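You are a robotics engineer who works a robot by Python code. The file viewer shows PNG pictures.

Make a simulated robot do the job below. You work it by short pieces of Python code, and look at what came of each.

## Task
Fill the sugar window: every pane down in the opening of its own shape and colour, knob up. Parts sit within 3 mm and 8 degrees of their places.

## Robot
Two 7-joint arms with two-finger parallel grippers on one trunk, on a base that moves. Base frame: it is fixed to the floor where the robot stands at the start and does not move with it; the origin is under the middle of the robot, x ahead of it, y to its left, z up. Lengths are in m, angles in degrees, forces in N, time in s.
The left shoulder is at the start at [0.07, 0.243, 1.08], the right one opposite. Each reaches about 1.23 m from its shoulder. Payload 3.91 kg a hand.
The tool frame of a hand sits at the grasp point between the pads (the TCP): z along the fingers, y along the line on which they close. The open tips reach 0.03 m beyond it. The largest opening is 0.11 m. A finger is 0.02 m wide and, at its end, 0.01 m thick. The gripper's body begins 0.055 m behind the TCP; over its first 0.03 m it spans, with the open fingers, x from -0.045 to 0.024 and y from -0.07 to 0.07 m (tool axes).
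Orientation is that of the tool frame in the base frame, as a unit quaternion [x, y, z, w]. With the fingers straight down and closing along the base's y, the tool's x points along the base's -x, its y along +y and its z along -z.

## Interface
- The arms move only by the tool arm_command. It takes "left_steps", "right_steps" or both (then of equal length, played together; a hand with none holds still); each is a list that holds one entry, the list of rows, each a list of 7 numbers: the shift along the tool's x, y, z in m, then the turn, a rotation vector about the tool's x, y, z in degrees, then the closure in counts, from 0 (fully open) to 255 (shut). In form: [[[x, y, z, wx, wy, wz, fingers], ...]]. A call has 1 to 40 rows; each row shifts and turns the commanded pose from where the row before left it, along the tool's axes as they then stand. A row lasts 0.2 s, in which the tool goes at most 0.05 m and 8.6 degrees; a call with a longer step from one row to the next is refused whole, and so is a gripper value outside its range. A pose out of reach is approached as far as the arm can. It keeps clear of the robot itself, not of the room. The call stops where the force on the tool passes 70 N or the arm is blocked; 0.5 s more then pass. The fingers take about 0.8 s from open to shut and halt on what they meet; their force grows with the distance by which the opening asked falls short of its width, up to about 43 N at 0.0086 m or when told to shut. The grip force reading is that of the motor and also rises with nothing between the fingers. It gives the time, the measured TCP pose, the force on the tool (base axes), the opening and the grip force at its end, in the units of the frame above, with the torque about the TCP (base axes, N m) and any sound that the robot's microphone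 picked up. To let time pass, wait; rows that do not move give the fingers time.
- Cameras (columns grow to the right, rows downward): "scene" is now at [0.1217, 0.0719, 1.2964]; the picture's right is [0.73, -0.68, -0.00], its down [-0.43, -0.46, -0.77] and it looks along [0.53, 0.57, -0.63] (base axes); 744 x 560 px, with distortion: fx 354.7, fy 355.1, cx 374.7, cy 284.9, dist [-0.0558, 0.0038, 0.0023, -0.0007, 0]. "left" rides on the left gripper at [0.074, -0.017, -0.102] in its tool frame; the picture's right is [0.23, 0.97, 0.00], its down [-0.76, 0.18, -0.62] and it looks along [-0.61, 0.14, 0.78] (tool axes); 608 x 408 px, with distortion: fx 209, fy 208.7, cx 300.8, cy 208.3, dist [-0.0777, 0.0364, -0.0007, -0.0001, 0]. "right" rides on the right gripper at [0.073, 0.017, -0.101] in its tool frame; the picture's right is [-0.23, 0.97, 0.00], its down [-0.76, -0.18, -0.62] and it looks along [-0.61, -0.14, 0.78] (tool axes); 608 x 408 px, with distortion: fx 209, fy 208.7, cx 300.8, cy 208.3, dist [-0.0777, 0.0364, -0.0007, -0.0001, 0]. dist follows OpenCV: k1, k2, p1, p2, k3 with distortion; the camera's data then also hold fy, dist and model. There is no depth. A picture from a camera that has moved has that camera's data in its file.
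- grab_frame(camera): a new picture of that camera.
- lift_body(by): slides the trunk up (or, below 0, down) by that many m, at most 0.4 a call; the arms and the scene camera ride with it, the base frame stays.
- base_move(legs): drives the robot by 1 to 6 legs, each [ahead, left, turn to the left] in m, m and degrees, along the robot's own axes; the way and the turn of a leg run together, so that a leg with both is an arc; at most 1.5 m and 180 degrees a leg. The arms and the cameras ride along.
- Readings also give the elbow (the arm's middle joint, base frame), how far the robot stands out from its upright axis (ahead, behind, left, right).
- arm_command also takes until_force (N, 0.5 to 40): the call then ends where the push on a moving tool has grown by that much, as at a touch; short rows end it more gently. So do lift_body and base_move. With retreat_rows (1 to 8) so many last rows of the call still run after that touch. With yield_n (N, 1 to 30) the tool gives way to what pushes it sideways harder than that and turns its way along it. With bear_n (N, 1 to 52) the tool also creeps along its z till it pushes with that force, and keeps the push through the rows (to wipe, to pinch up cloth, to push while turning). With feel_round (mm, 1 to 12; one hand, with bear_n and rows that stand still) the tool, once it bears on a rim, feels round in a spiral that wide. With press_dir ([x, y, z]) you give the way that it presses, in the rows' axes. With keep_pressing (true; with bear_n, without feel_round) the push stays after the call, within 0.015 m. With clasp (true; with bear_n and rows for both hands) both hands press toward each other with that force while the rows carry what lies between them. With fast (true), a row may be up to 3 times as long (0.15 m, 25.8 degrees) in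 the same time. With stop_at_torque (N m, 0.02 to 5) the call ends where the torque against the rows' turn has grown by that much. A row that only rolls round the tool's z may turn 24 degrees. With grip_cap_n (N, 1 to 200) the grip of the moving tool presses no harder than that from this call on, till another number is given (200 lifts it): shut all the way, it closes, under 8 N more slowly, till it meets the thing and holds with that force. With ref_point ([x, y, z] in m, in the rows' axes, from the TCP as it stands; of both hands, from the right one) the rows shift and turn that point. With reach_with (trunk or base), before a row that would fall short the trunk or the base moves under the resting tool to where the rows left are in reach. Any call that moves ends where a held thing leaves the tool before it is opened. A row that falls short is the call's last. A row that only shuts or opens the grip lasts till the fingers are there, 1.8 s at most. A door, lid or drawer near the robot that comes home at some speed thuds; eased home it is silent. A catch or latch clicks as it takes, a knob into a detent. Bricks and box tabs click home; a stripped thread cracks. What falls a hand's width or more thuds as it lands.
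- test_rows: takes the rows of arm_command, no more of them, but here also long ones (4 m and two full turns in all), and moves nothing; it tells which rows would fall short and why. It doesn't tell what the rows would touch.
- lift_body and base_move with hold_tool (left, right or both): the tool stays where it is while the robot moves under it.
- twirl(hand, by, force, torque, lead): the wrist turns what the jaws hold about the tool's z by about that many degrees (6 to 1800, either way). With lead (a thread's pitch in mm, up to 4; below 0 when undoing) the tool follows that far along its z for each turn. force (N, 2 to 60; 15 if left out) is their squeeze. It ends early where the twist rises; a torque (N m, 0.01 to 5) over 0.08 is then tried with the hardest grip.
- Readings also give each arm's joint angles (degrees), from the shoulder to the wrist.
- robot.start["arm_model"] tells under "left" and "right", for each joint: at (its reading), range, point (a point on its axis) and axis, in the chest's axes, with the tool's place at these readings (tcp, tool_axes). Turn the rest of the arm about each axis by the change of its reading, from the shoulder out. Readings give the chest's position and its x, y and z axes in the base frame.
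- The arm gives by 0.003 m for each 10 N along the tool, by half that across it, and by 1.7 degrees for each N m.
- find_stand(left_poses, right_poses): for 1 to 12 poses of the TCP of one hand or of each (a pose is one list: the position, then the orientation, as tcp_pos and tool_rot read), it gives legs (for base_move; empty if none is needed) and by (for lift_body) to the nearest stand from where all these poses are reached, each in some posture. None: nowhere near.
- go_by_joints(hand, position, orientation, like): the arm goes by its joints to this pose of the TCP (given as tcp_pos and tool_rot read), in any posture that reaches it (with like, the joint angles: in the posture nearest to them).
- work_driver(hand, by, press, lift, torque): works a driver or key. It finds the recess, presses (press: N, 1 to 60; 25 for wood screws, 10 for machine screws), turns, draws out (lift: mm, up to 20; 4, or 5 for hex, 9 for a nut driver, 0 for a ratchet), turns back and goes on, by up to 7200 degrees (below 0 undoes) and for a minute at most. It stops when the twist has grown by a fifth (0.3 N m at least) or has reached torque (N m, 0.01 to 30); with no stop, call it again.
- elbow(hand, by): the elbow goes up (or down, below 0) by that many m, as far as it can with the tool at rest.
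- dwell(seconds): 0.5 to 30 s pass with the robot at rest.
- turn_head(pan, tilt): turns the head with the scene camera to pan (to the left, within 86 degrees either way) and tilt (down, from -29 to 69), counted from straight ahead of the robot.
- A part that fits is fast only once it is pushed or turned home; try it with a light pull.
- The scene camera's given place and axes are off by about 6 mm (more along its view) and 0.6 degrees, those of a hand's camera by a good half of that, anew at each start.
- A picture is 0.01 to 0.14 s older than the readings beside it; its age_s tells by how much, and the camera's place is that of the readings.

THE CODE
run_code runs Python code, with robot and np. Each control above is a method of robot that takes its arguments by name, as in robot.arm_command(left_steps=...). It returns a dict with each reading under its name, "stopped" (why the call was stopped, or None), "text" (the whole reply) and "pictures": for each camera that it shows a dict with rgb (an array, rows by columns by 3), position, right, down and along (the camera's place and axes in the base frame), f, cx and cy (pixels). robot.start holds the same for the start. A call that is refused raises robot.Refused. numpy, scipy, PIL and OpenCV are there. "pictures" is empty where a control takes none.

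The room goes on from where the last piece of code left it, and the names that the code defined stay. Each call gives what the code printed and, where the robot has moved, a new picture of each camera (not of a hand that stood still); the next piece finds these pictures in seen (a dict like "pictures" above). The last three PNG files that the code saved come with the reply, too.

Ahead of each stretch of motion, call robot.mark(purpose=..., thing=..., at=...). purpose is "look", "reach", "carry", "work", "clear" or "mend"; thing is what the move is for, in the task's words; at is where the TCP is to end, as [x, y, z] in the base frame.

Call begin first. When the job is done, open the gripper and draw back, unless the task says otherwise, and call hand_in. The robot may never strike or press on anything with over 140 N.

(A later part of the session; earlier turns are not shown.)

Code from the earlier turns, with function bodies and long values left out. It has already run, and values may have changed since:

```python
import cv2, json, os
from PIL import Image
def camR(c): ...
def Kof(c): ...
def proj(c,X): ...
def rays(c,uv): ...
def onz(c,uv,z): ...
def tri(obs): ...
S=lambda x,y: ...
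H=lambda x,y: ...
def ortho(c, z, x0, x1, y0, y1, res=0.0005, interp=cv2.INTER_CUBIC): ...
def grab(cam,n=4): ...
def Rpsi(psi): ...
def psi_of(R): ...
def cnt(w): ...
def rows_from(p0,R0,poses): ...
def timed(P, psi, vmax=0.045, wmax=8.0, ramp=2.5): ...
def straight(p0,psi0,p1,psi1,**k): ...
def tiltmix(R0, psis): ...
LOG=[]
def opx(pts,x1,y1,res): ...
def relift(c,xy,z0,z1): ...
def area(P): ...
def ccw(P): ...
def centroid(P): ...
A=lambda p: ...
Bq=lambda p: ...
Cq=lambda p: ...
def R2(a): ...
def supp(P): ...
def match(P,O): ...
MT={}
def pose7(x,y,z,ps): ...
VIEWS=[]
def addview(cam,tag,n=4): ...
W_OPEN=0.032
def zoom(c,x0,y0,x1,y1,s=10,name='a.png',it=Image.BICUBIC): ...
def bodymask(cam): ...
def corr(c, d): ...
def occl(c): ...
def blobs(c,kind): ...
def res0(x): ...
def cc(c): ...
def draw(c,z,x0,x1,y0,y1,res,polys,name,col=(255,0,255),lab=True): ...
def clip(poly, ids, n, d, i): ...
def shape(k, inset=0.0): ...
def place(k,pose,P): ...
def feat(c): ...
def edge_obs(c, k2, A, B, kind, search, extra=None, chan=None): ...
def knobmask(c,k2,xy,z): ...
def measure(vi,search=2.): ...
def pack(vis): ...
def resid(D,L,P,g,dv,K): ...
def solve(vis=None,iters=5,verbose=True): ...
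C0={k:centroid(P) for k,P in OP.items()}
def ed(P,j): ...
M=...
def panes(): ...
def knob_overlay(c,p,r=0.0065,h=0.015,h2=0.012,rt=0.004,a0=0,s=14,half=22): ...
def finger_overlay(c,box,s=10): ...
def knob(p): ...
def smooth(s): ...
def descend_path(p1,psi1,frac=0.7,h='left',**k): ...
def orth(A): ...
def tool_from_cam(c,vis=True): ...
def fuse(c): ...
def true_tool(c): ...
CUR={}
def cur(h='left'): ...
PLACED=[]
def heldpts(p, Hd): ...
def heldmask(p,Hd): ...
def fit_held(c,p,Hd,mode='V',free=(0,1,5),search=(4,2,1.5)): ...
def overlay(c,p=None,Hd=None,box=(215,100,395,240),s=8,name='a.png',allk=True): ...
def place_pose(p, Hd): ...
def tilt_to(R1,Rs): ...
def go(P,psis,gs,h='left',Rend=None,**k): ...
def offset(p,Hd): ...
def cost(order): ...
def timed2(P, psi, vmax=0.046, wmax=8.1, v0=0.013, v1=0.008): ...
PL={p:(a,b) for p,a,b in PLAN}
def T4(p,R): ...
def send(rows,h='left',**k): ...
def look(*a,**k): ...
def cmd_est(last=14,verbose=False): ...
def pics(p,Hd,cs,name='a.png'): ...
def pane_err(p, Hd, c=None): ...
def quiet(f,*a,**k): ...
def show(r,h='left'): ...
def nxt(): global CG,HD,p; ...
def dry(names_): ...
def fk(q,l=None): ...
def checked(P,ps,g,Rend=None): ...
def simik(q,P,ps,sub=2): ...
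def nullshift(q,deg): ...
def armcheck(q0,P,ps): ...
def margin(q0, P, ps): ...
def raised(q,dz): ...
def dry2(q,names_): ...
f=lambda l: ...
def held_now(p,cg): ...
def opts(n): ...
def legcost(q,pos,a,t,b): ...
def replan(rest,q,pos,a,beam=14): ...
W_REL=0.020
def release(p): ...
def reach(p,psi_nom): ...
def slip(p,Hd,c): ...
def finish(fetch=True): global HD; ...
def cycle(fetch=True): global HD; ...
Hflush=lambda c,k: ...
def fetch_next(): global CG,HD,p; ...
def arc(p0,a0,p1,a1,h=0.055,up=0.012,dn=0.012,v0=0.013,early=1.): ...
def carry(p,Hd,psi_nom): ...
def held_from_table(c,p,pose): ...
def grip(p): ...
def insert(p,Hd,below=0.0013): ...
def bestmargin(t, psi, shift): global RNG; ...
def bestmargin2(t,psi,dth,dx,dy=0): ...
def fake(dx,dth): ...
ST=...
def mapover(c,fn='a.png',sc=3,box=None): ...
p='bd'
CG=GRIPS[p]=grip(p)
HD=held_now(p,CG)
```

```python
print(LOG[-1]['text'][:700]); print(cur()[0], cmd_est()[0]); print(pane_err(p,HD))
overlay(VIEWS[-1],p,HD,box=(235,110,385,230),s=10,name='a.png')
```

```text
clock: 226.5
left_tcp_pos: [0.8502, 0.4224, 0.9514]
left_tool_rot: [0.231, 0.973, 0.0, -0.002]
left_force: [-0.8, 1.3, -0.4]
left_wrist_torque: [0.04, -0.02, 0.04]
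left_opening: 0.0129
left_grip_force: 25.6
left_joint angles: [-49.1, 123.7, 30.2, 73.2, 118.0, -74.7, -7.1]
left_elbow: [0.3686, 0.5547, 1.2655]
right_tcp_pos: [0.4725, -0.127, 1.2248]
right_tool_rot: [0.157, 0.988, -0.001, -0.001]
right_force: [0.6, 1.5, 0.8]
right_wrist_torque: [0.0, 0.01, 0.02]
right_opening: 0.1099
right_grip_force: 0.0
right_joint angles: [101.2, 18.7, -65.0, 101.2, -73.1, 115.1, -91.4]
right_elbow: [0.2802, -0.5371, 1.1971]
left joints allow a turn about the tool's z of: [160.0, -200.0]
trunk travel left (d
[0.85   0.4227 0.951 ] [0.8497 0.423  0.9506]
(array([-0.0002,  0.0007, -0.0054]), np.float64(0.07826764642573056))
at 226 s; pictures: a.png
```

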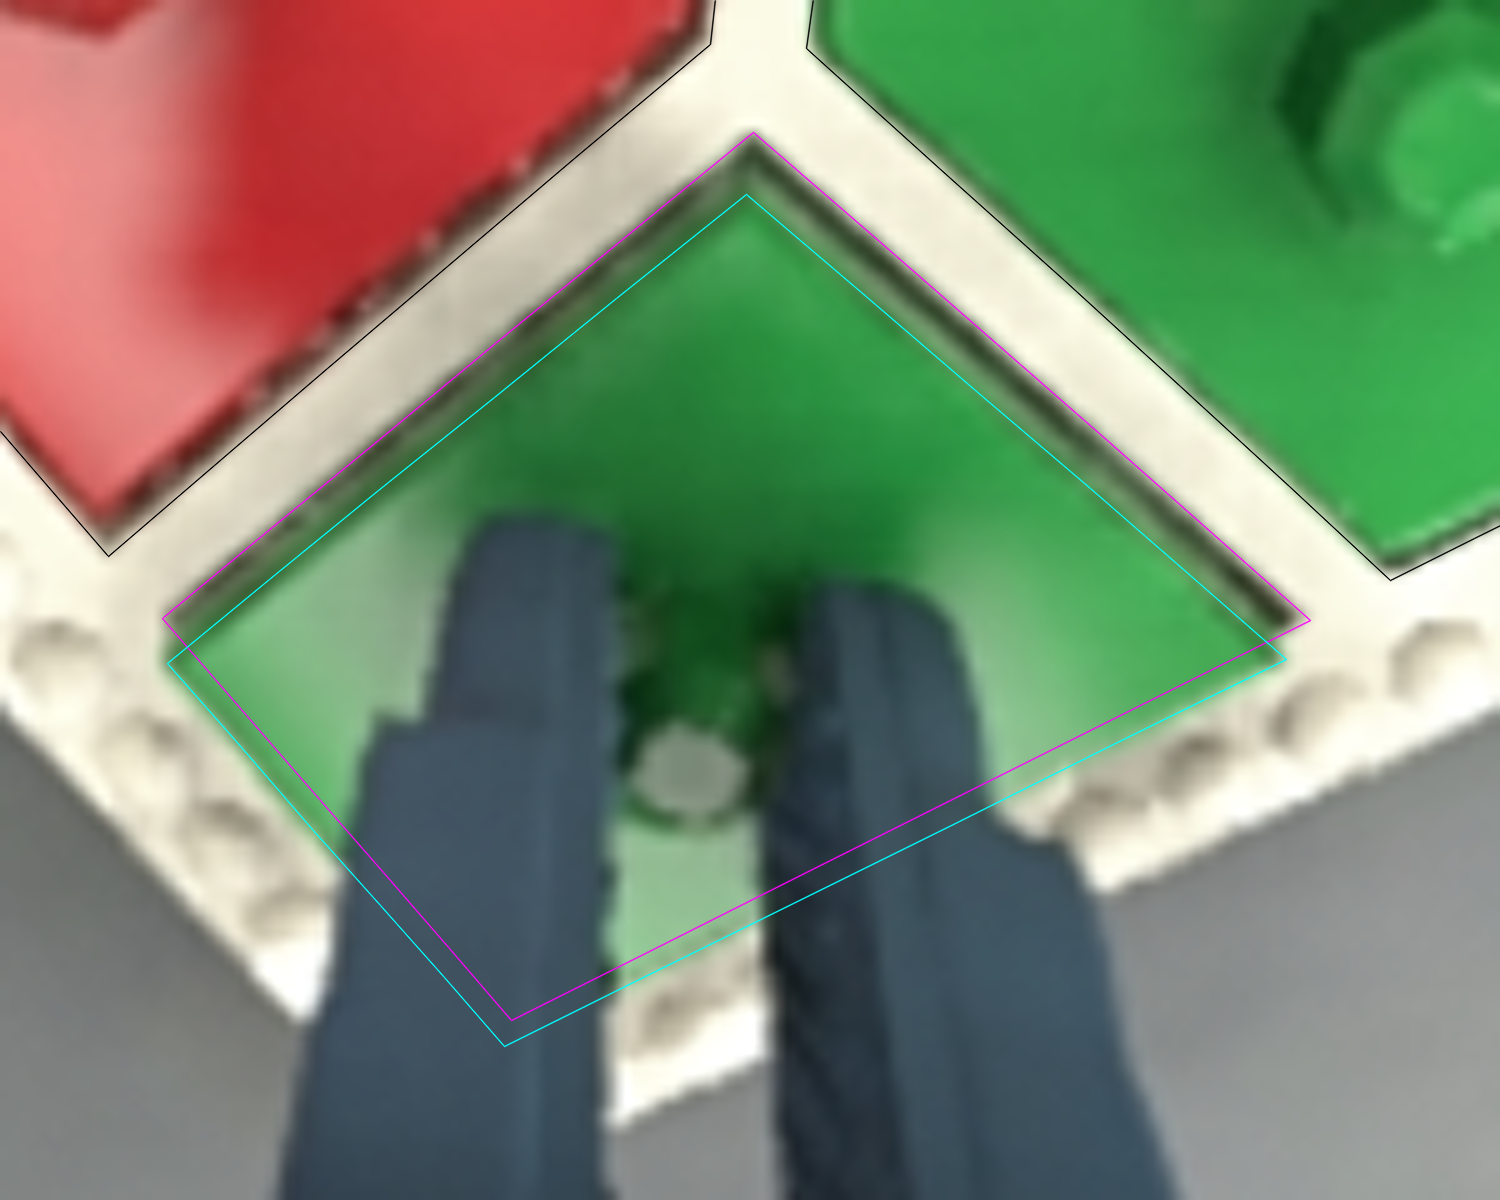

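```python
robot.mark(purpose='carry',thing='green pane',at=place_pose(p,HD)[0].round(4).tolist())
co=VIEWS[-1]; HD,ok=insert(p,HD); pics(p,HD,[CG,co,VIEWS[-1]]); bad=slip(p,HD,VIEWS[-1]); print(ok,bad)
```

```text
t 228.1 stop stopped in row 4 (left hand): the force on the tool changed  F [-0.2, 0.8, 1.5] open 0.0129 q [-49.4, 123.6, 30.2, 73.4, 117.9, -74.3, -7.1]
 view 90 in_gd n 77 mad 0.12 dv [ 0.3 -0.9 -0.4  0.1 -0.5  0.7]
 true [0.8494 0.4225 0.946 ] psi -26.81 zax [-0.0034  0.0007]
 SEAT gd off mm [0.39 0.89] deg 0.15 over frame 0.46 mm
 slip check mm [-0.82  0.43] deg -0.45
True False
at 228 s; pictures: scene, left, a.png
```

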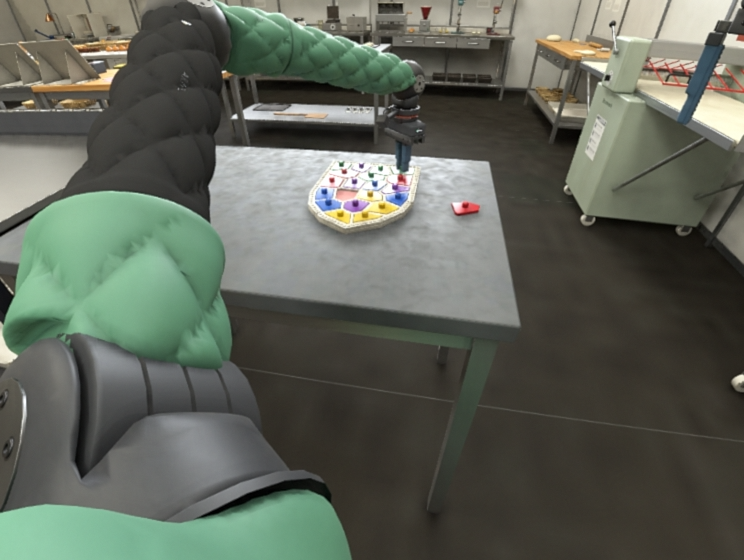

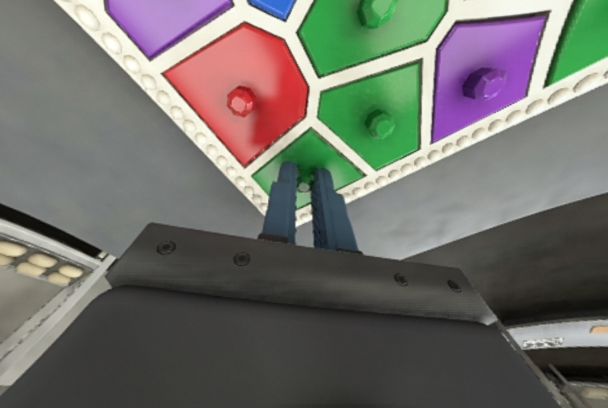

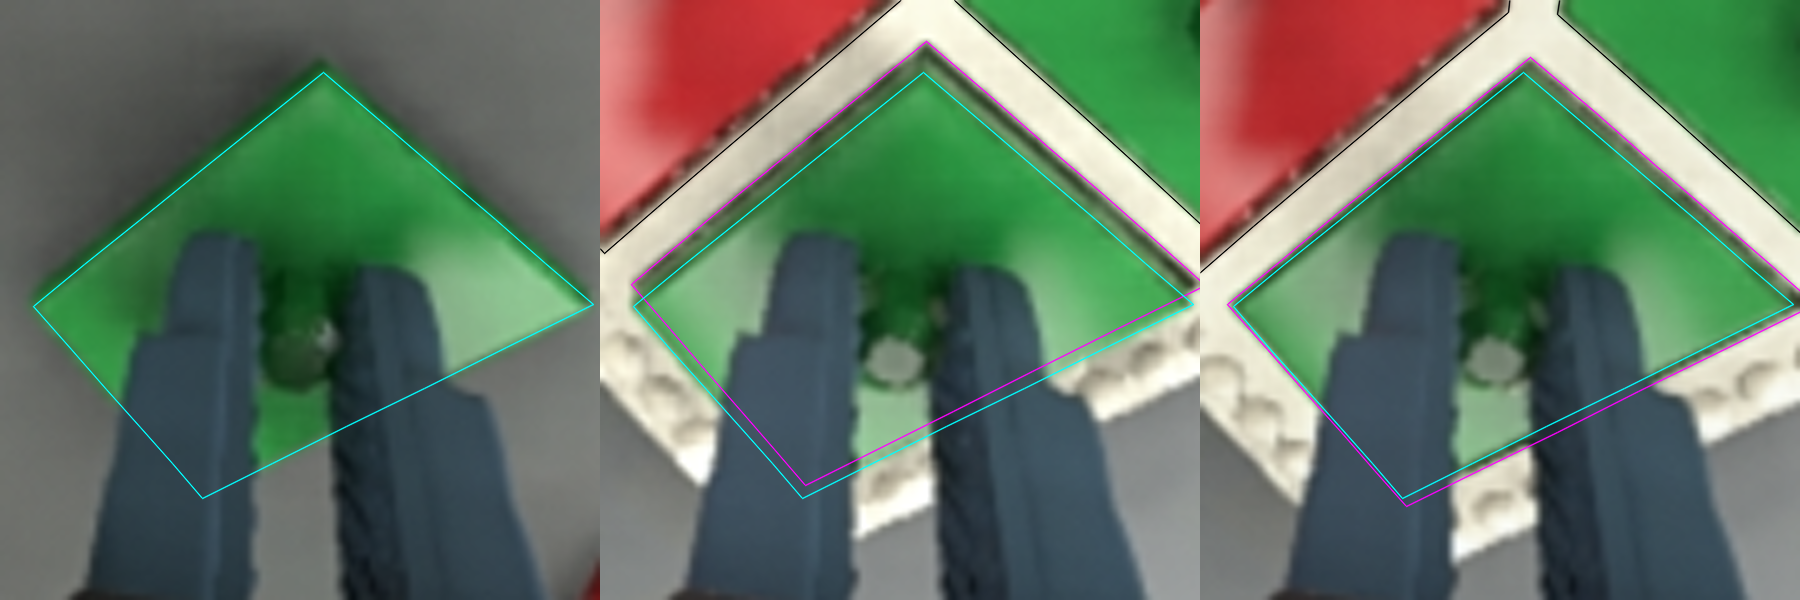

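```python
pos,R=cur(); aa=psi_of(R); qq=np.array(ST['left_joint angles']); n='rd'
for pk,pl in((-9,-117),(36,-72),(81,-27)):
    q_,p_,a_=qq,pos,aa; out=[]
    for t,b_ in((np.r_[knob(n),.9395],pk),(np.r_[C0[MT[n][0]],.947],pl)):
        P,ps=arc(p_,a_,t,b_); w,mg,(qn,pt)=armcheck(q_,P,ps); o=simik(q_,P,ps); out.append('%d w%.2f m%.0f el%s marg %d q %s'%(len(P),w,mg,pt[3].round(2),margin(q_,P,ps),qn.round())); q_,p_,a_=qn,t,b_
    print(pk,pl,' | '.join(out))
```

```text
-9 -117 9 w0.21 m16 el[0.38 0.5  1.32] marg 20 q [-45. 131.  29.  96. 118. -66.  34.] | 16 w0.20 m16 el[0.21 0.71 1.12] marg 20 q [-23.  95.  26. 101.  95. -91. -86.]
36 -72 11 w0.21 m12 el[0.38 0.48 1.35] marg 20 q [-42. 135.  22.  96. 123. -62.  77.] | 16 w0.21 m12 el[0.21 0.71 1.14] marg 20 q [-15.  97.  16. 101.  96. -89. -41.]
81 -27 16 w0.21 m7 el[0.38 0.44 1.38] marg 20 q [-40. 140.  15.  96. 130. -57. 118.] | 16 w0.22 m7 el[0.2 0.7 1.2] marg 20 q [ -9. 103.   4. 101. 101. -82.   3.]
at 228 s; pictures: none, as the robot has not moved
```

```python
PL['rd']=(36,-72); nxt()
```

```text
t 228.8 stop - F [-0.2, -0.1, 0.3] open 0.0201 q [-49.4, 123.6, 30.2, 73.3, 117.9, -74.4, -7.2]
 arm: table clearance 0.21, joint margin 12, elbow [0.38 0.48 1.35]
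reach rd 12 rows to [0.7399 0.2104 0.9382] psi 36.4
t 231.7 stop - F [0.4, -0.1, -1.6] open 0.0319 q [-40.8, 134.9, 21.8, 97.2, 122.4, -61.5, 78.0]
 view 91 at_rd n 90 mad 0.20 dv [ 0.4 -0.5  1.1 -1.1  0.1  0.6]
 true [0.7397 0.2107 0.9384] psi 36.54 zax [-0.0006  0.0023]
 knob in tool [ 0.1 -0.5 34. ] flats off -0.1
t 232.7 stop - F [-0.3, -0.9, 0.4] open 0.0129 q [-41.0, 134.9, 21.9, 97.1, 122.6, -61.6, 77.9]
 grip force 25.4
 view 92 grip_rd n 84 mad 0.20 dv [ 0.4 -0.8  0.3 -0.8 -0.8 -1.3]
 true [0.7403 0.21   0.938 ] psi 36.48 zax [-0.0034  0.0001]
 tips over pane 0.9 mm
 held rd shift mm [ 0.36 -0.31  0.  ] turn [ 0.    0.   -0.41] sd [0.15 0.11 6.44] edges [0, 1, 2, 3, 4, 5] off 0.15 rms 0.47 knob [ 0.3 -0.4 33.6]
 flats off -0.41
at 233 s; pictures: scene, left, b.png
```

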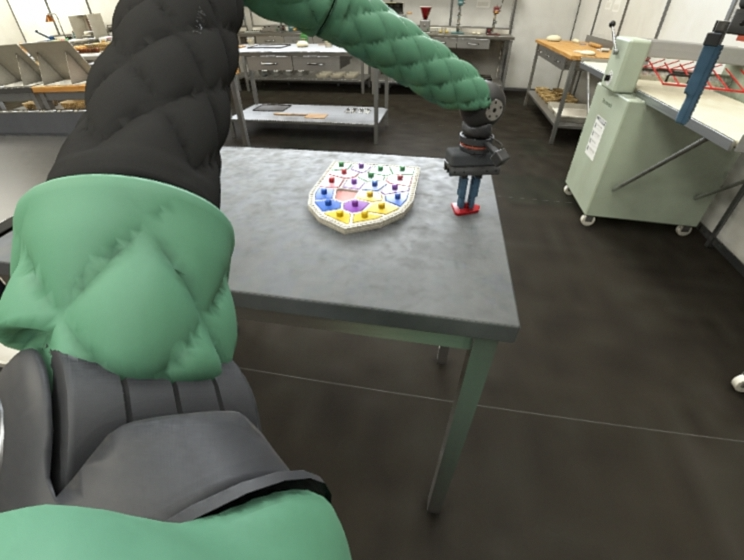

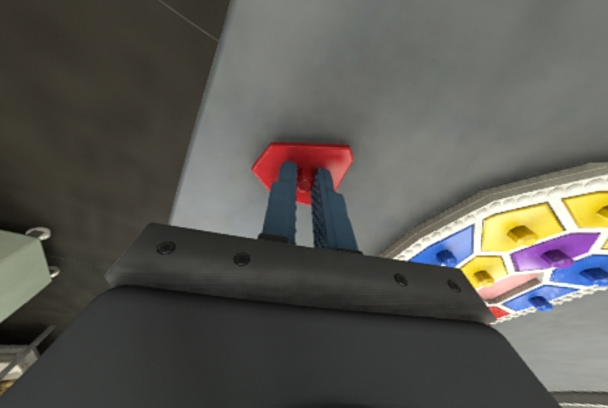

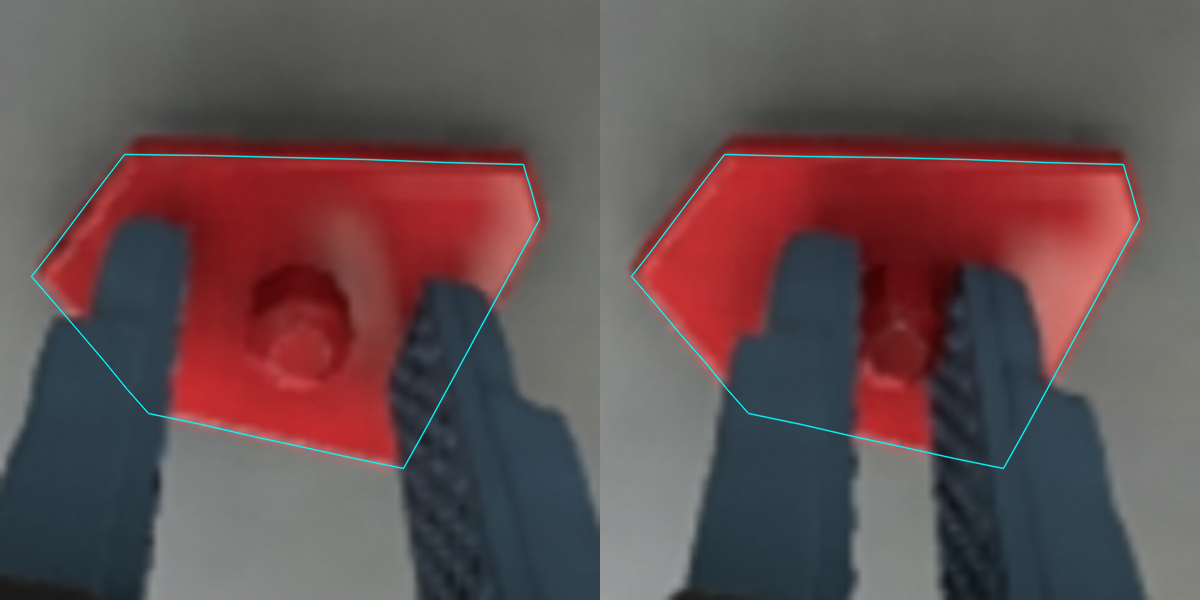

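```python
cycle(fetch=False)
```

```text
arm: table clearance 0.21, joint margin 12, elbow [0.21 0.71 1.14]
carry rd 18 rows to [0.6526 0.4797 0.9591] psi 36.4 -> -72.2
t 236.8 stop - F [-0.4, 0.2, -0.8] open 0.0129 q [-15.0, 95.5, 18.6, 102.4, 95.6, -92.1, -39.9]
 view 93 over_rd n 159 mad 0.16 dv [ 0.2 -0.6  0.4 -0.4  0.5  0.2]
 true [0.6528 0.4794 0.9599] psi -71.91 zax [-0.0024  0.001 ]
 slip check mm [-0.68 -0.16] deg 1.84
 pane lacks mm [ -0.07   0.3  -14.25] deg -0.29
t 238.6 stop stopped in row 7 (left hand): the force on the tool changed  F [-0.4, 0.2, 0.2] open 0.0129 q [-15.8, 95.4, 18.0, 102.5, 95.2, -90.7, -40.3]
 view 94 in_rd n 150 mad 0.16 dv [ 0.  -0.4  0.4 -1.2 -0.7 -0.3]
 true [0.6534 0.4792 0.946 ] psi -72.36 zax [-0.0025  0.0007]
 SEAT rd off mm [-0.66  0.59] deg 0.16 over frame 0.37 mm
 slip check mm [-0.75 -0.12] deg 1.97
at 239 s; pictures: scene, left, a.png
```

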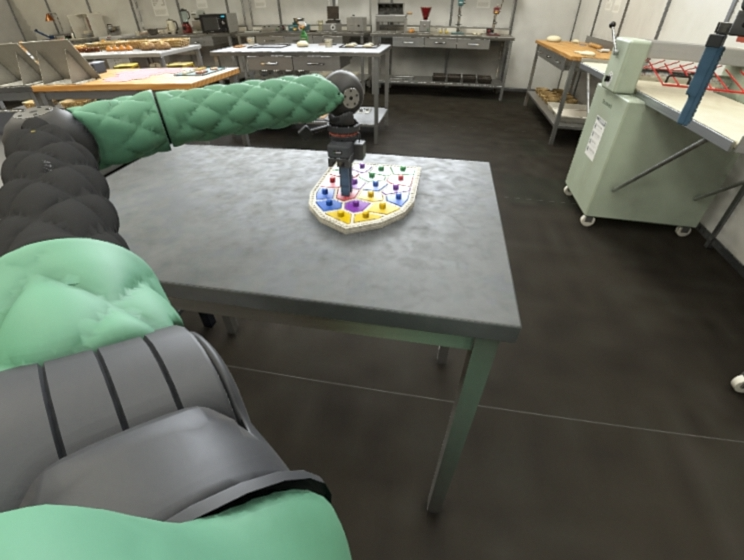

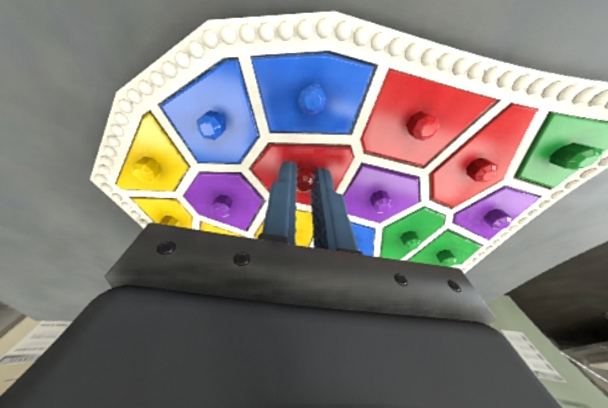

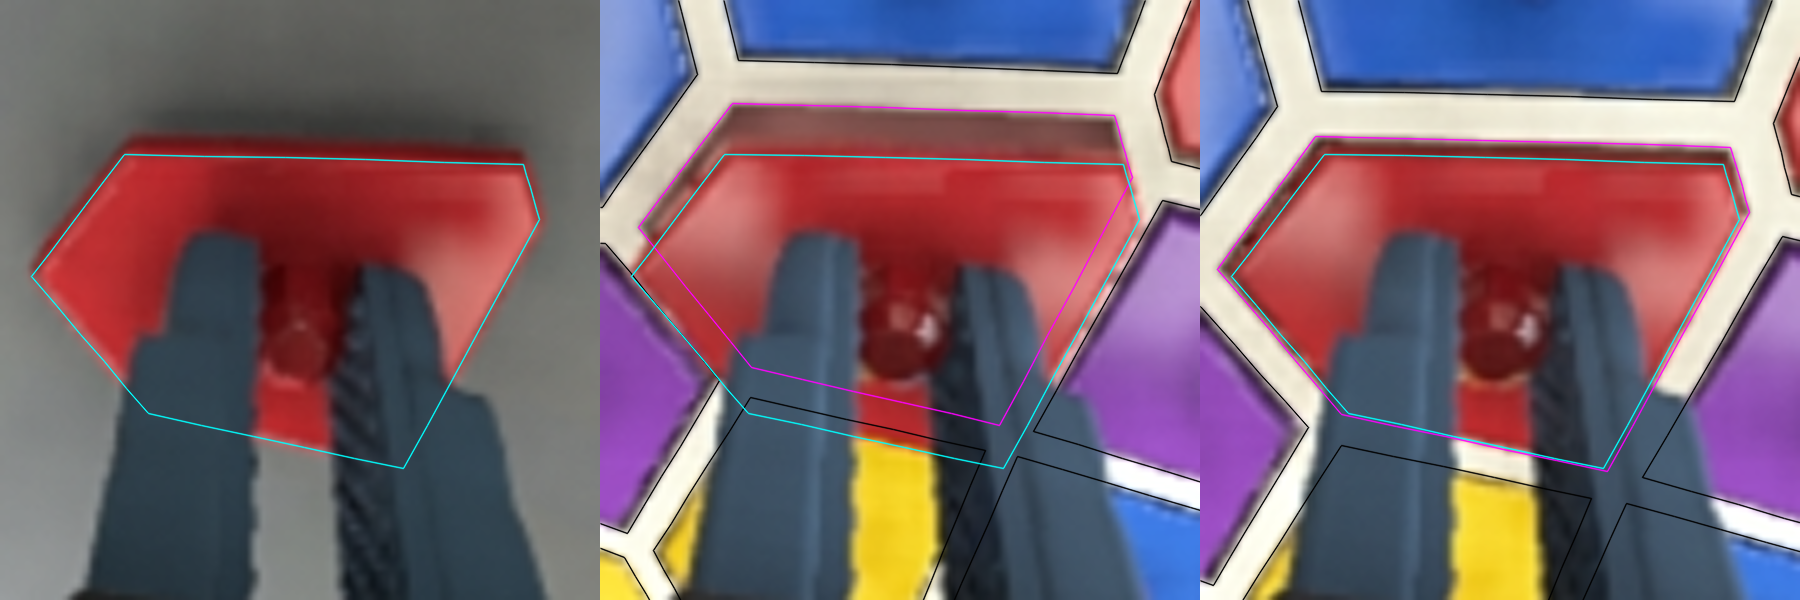

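```python
keep=cmd_est(); p0,R0=keep; a0=psi_of(R0); end=p0+[0.0,-0.02,0.19]
s=np.linspace(0,1,300)[:,None]; A=p0+[0,0,.02]
C=(1-s)**2*A+2*s*(1-s)*(A+[0,0,.06])+s**2*end
Pd=np.r_[np.linspace(p0,A,30)[:-1],C]; P,ps=timed2(Pd,np.full(len(Pd),a0),v0=.010,v1=.015)
checked(P,ps,cnt(W_OPEN)); print(len(P),P[:,2].round(3))
release(p); CUR['left']=keep
robot.mark(purpose='clear',thing='sugar window',at=end.round(4).tolist())
gs=[cnt(W_REL) if z<p0[2]+.035 else 0 for z in P[:,2]]
r=go(P,ps,gs); print(r['stopped'],r['left_opening'],r['left_elbow'])
c=look('final',n=5)
mapover(c,sc=4,box=(130,0,560,260))
Image.fromarray(cv2.resize(np.clip(c['rgb'],0,255).astype(np.uint8)[0:260,130:560],None,fx=4,fy=4,interpolation=cv2.INTER_CUBIC)).save('b.png')
```

```text
arm: table clearance 0.22, joint margin 16, elbow [0.21 0.68 1.24]
6 [0.961 0.996 1.039 1.083 1.117 1.136]
t 239.2 stop - F [0.3, 0.1, 0.9] open 0.0199 q [-15.8, 95.4, 18.0, 102.5, 95.2, -90.7, -40.3]
t 241.0 stop - F [0.5, -0.4, -0.6] open 0.11 q [-10.5, 105.7, 24.1, 97.6, 107.0, -100.1, -40.5]
None 0.11 [0.2083, 0.6861, 1.2339]
 view 95 final n 232 mad 0.23 dv [ 0.2  0.5 -0.5 -0.7  0.6 -0.7]
 true [0.6515 0.4609 1.1364] psi -72.28 zax [ 0.0003 -0.0002]
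at 241 s; pictures: scene, left, a.png, b.png
```

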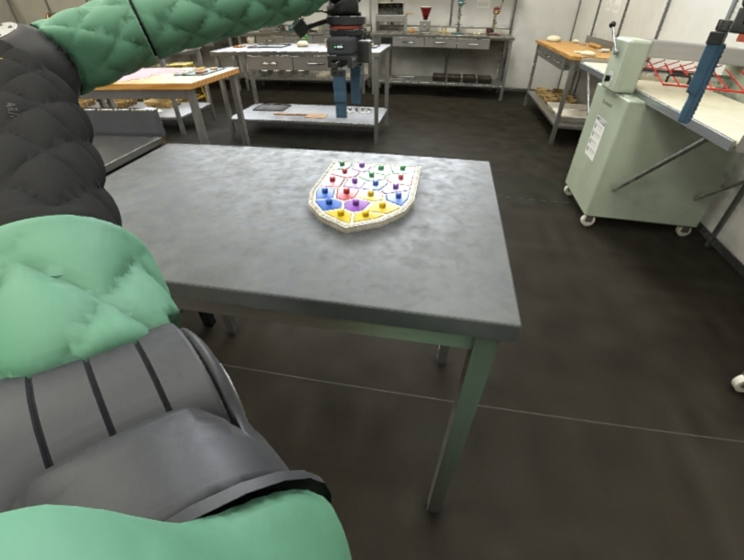

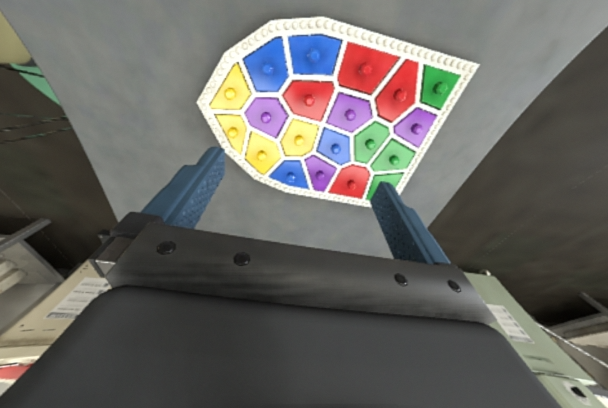

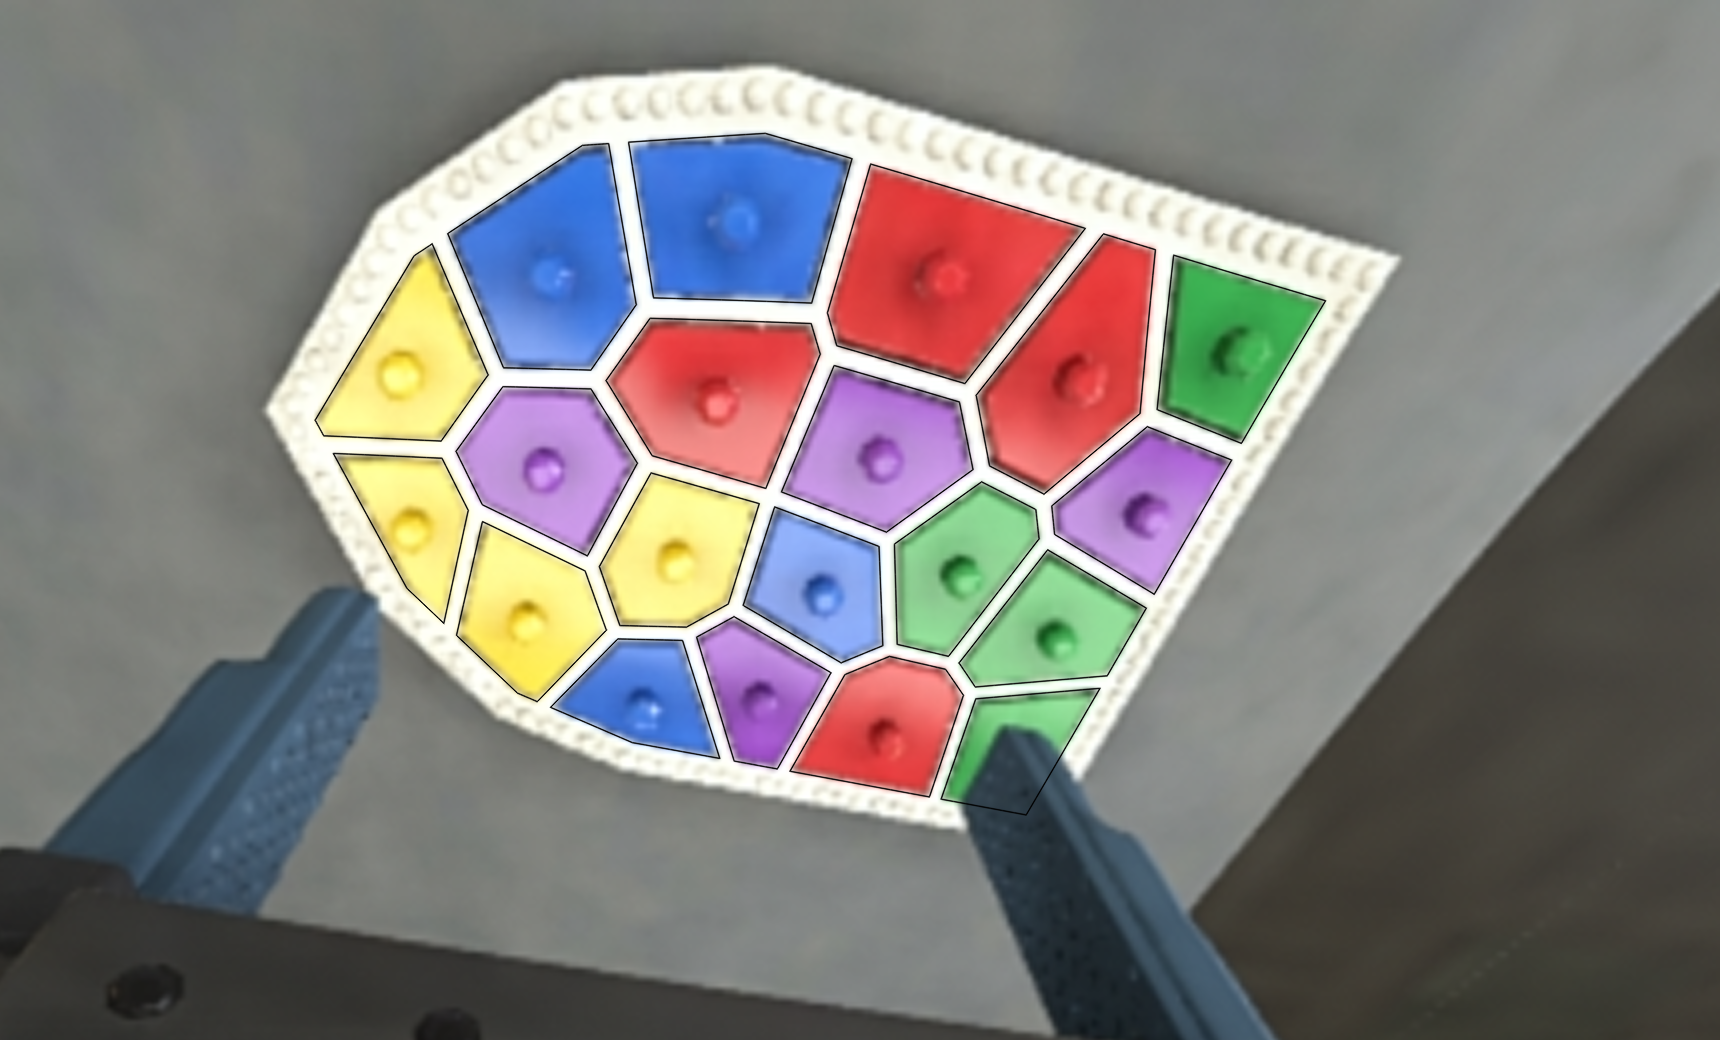

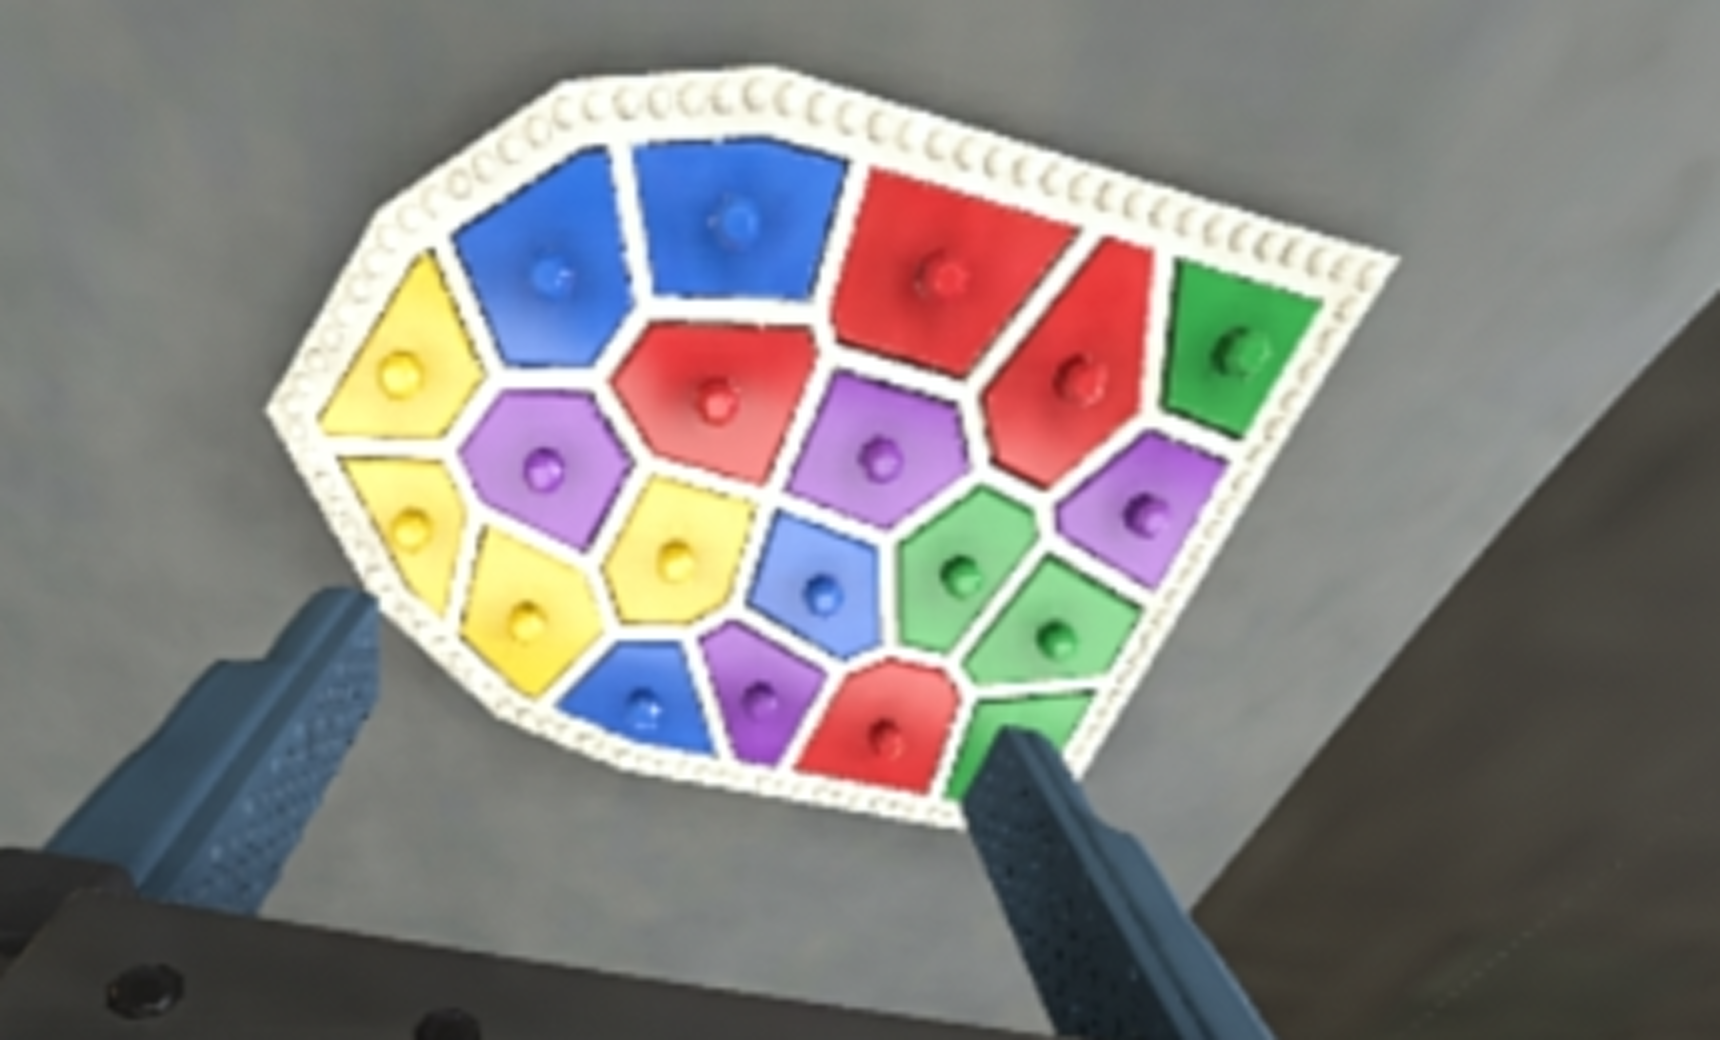

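```python
sv=grab('scene',8); im=np.clip(sv['rgbf'] if 'rgbf' in sv and sv['rgbf'].max()>2 else sv['rgb'],0,255).astype(np.uint8)
Image.fromarray(cv2.resize(im[150:240,298:432],None,fx=12,fy=12,interpolation=cv2.INTER_CUBIC)).save('a.png')
def top(c,res=.0004):
    xs=np.arange(.92,.50,-res); ys=np.arange(.68,.28,-res); X,Y=np.meshgrid(xs,ys,indexing='ij')
    uv=proj(cc(c),np.c_[X.ravel(),Y.ravel(),np.full(X.size,M['g'][1])]).reshape(*X.shape,2).astype(np.float32)
    return cv2.remap(np.clip(c['rgb'],0,255).astype(np.uint8),uv[...,0],uv[...,1],cv2.INTER_CUBIC)
Image.fromarray(np.hstack([top(VIEWS[4],.0006),top(VIEWS[0],.0006),top(VIEWS[-1],.0006)])).save('b.png')
print(len(PLACED),sorted(PLACED),{n:MT[n][0] for n in PLACED}); print(ST['left_opening'],ST['right_opening'])
```

```text
20 ['ba', 'bb', 'bc', 'bd', 'ga', 'gb', 'gc', 'gd', 'pa', 'pb', 'pc', 'pd', 'ra', 'rb', 'rc', 'rd', 'ya', 'yb', 'yc', 'yd'] {'ba': 'B1', 'ya': 'Y1', 'bb': 'B3', 'ra': 'R1', 'pa': 'P3', 'bc': 'B4', 'yb': 'Y3', 'pc': 'P2', 'yc': 'Y2', 'ga': 'G1', 'pb': 'P4', 'pd': 'P1', 'rb': 'R2', 'yd': 'Y4', 'rc': 'R3', 'bd': 'B2', 'gb': 'G4', 'gc': 'G2', 'gd': 'G3', 'rd': 'R4'}
0.11 0.1099
at 241 s; pictures: a.png
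```

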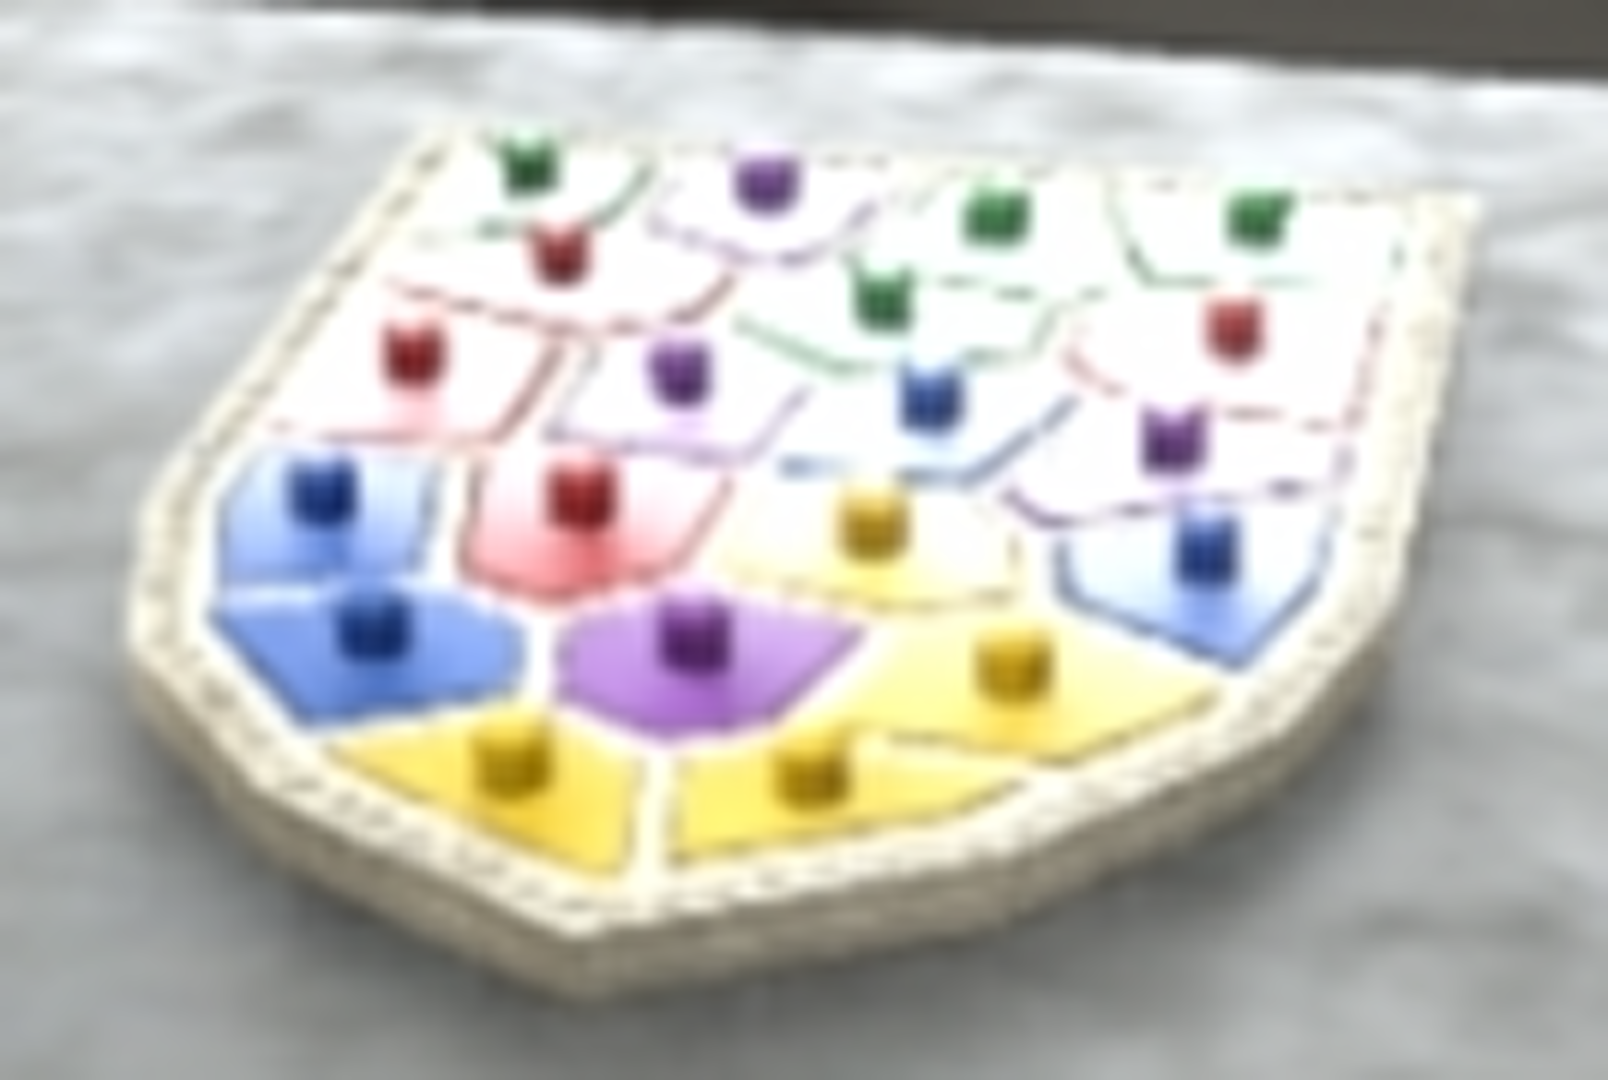

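```python
o=np.hstack([top(VIEWS[4],.0007),top(VIEWS[0],.0007),top(VIEWS[-1],.0007)]); print(o.shape); Image.fromarray(o).save('c.png')
```

```text
(601, 1716, 3)
at 241 s; pictures: c.png
```

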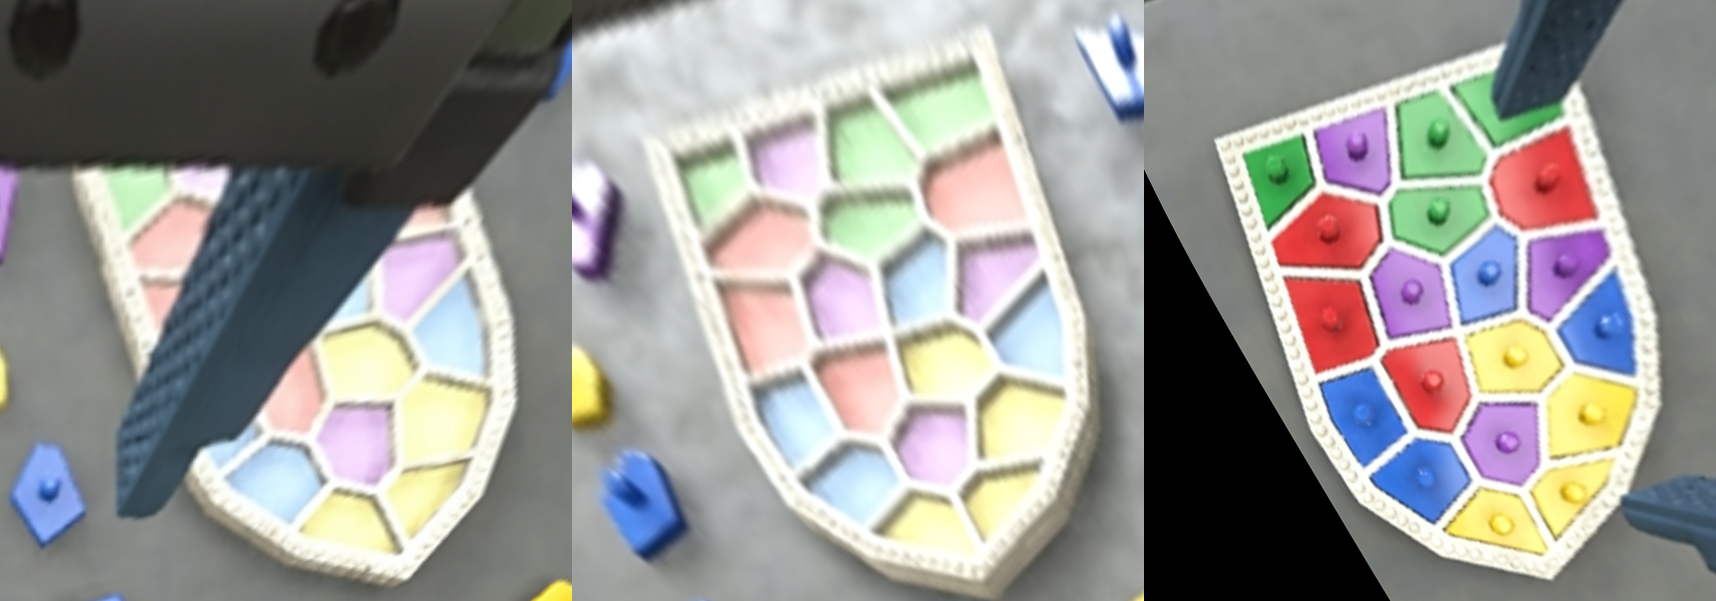

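Request:
hand_in()

```text
Handed in.
```

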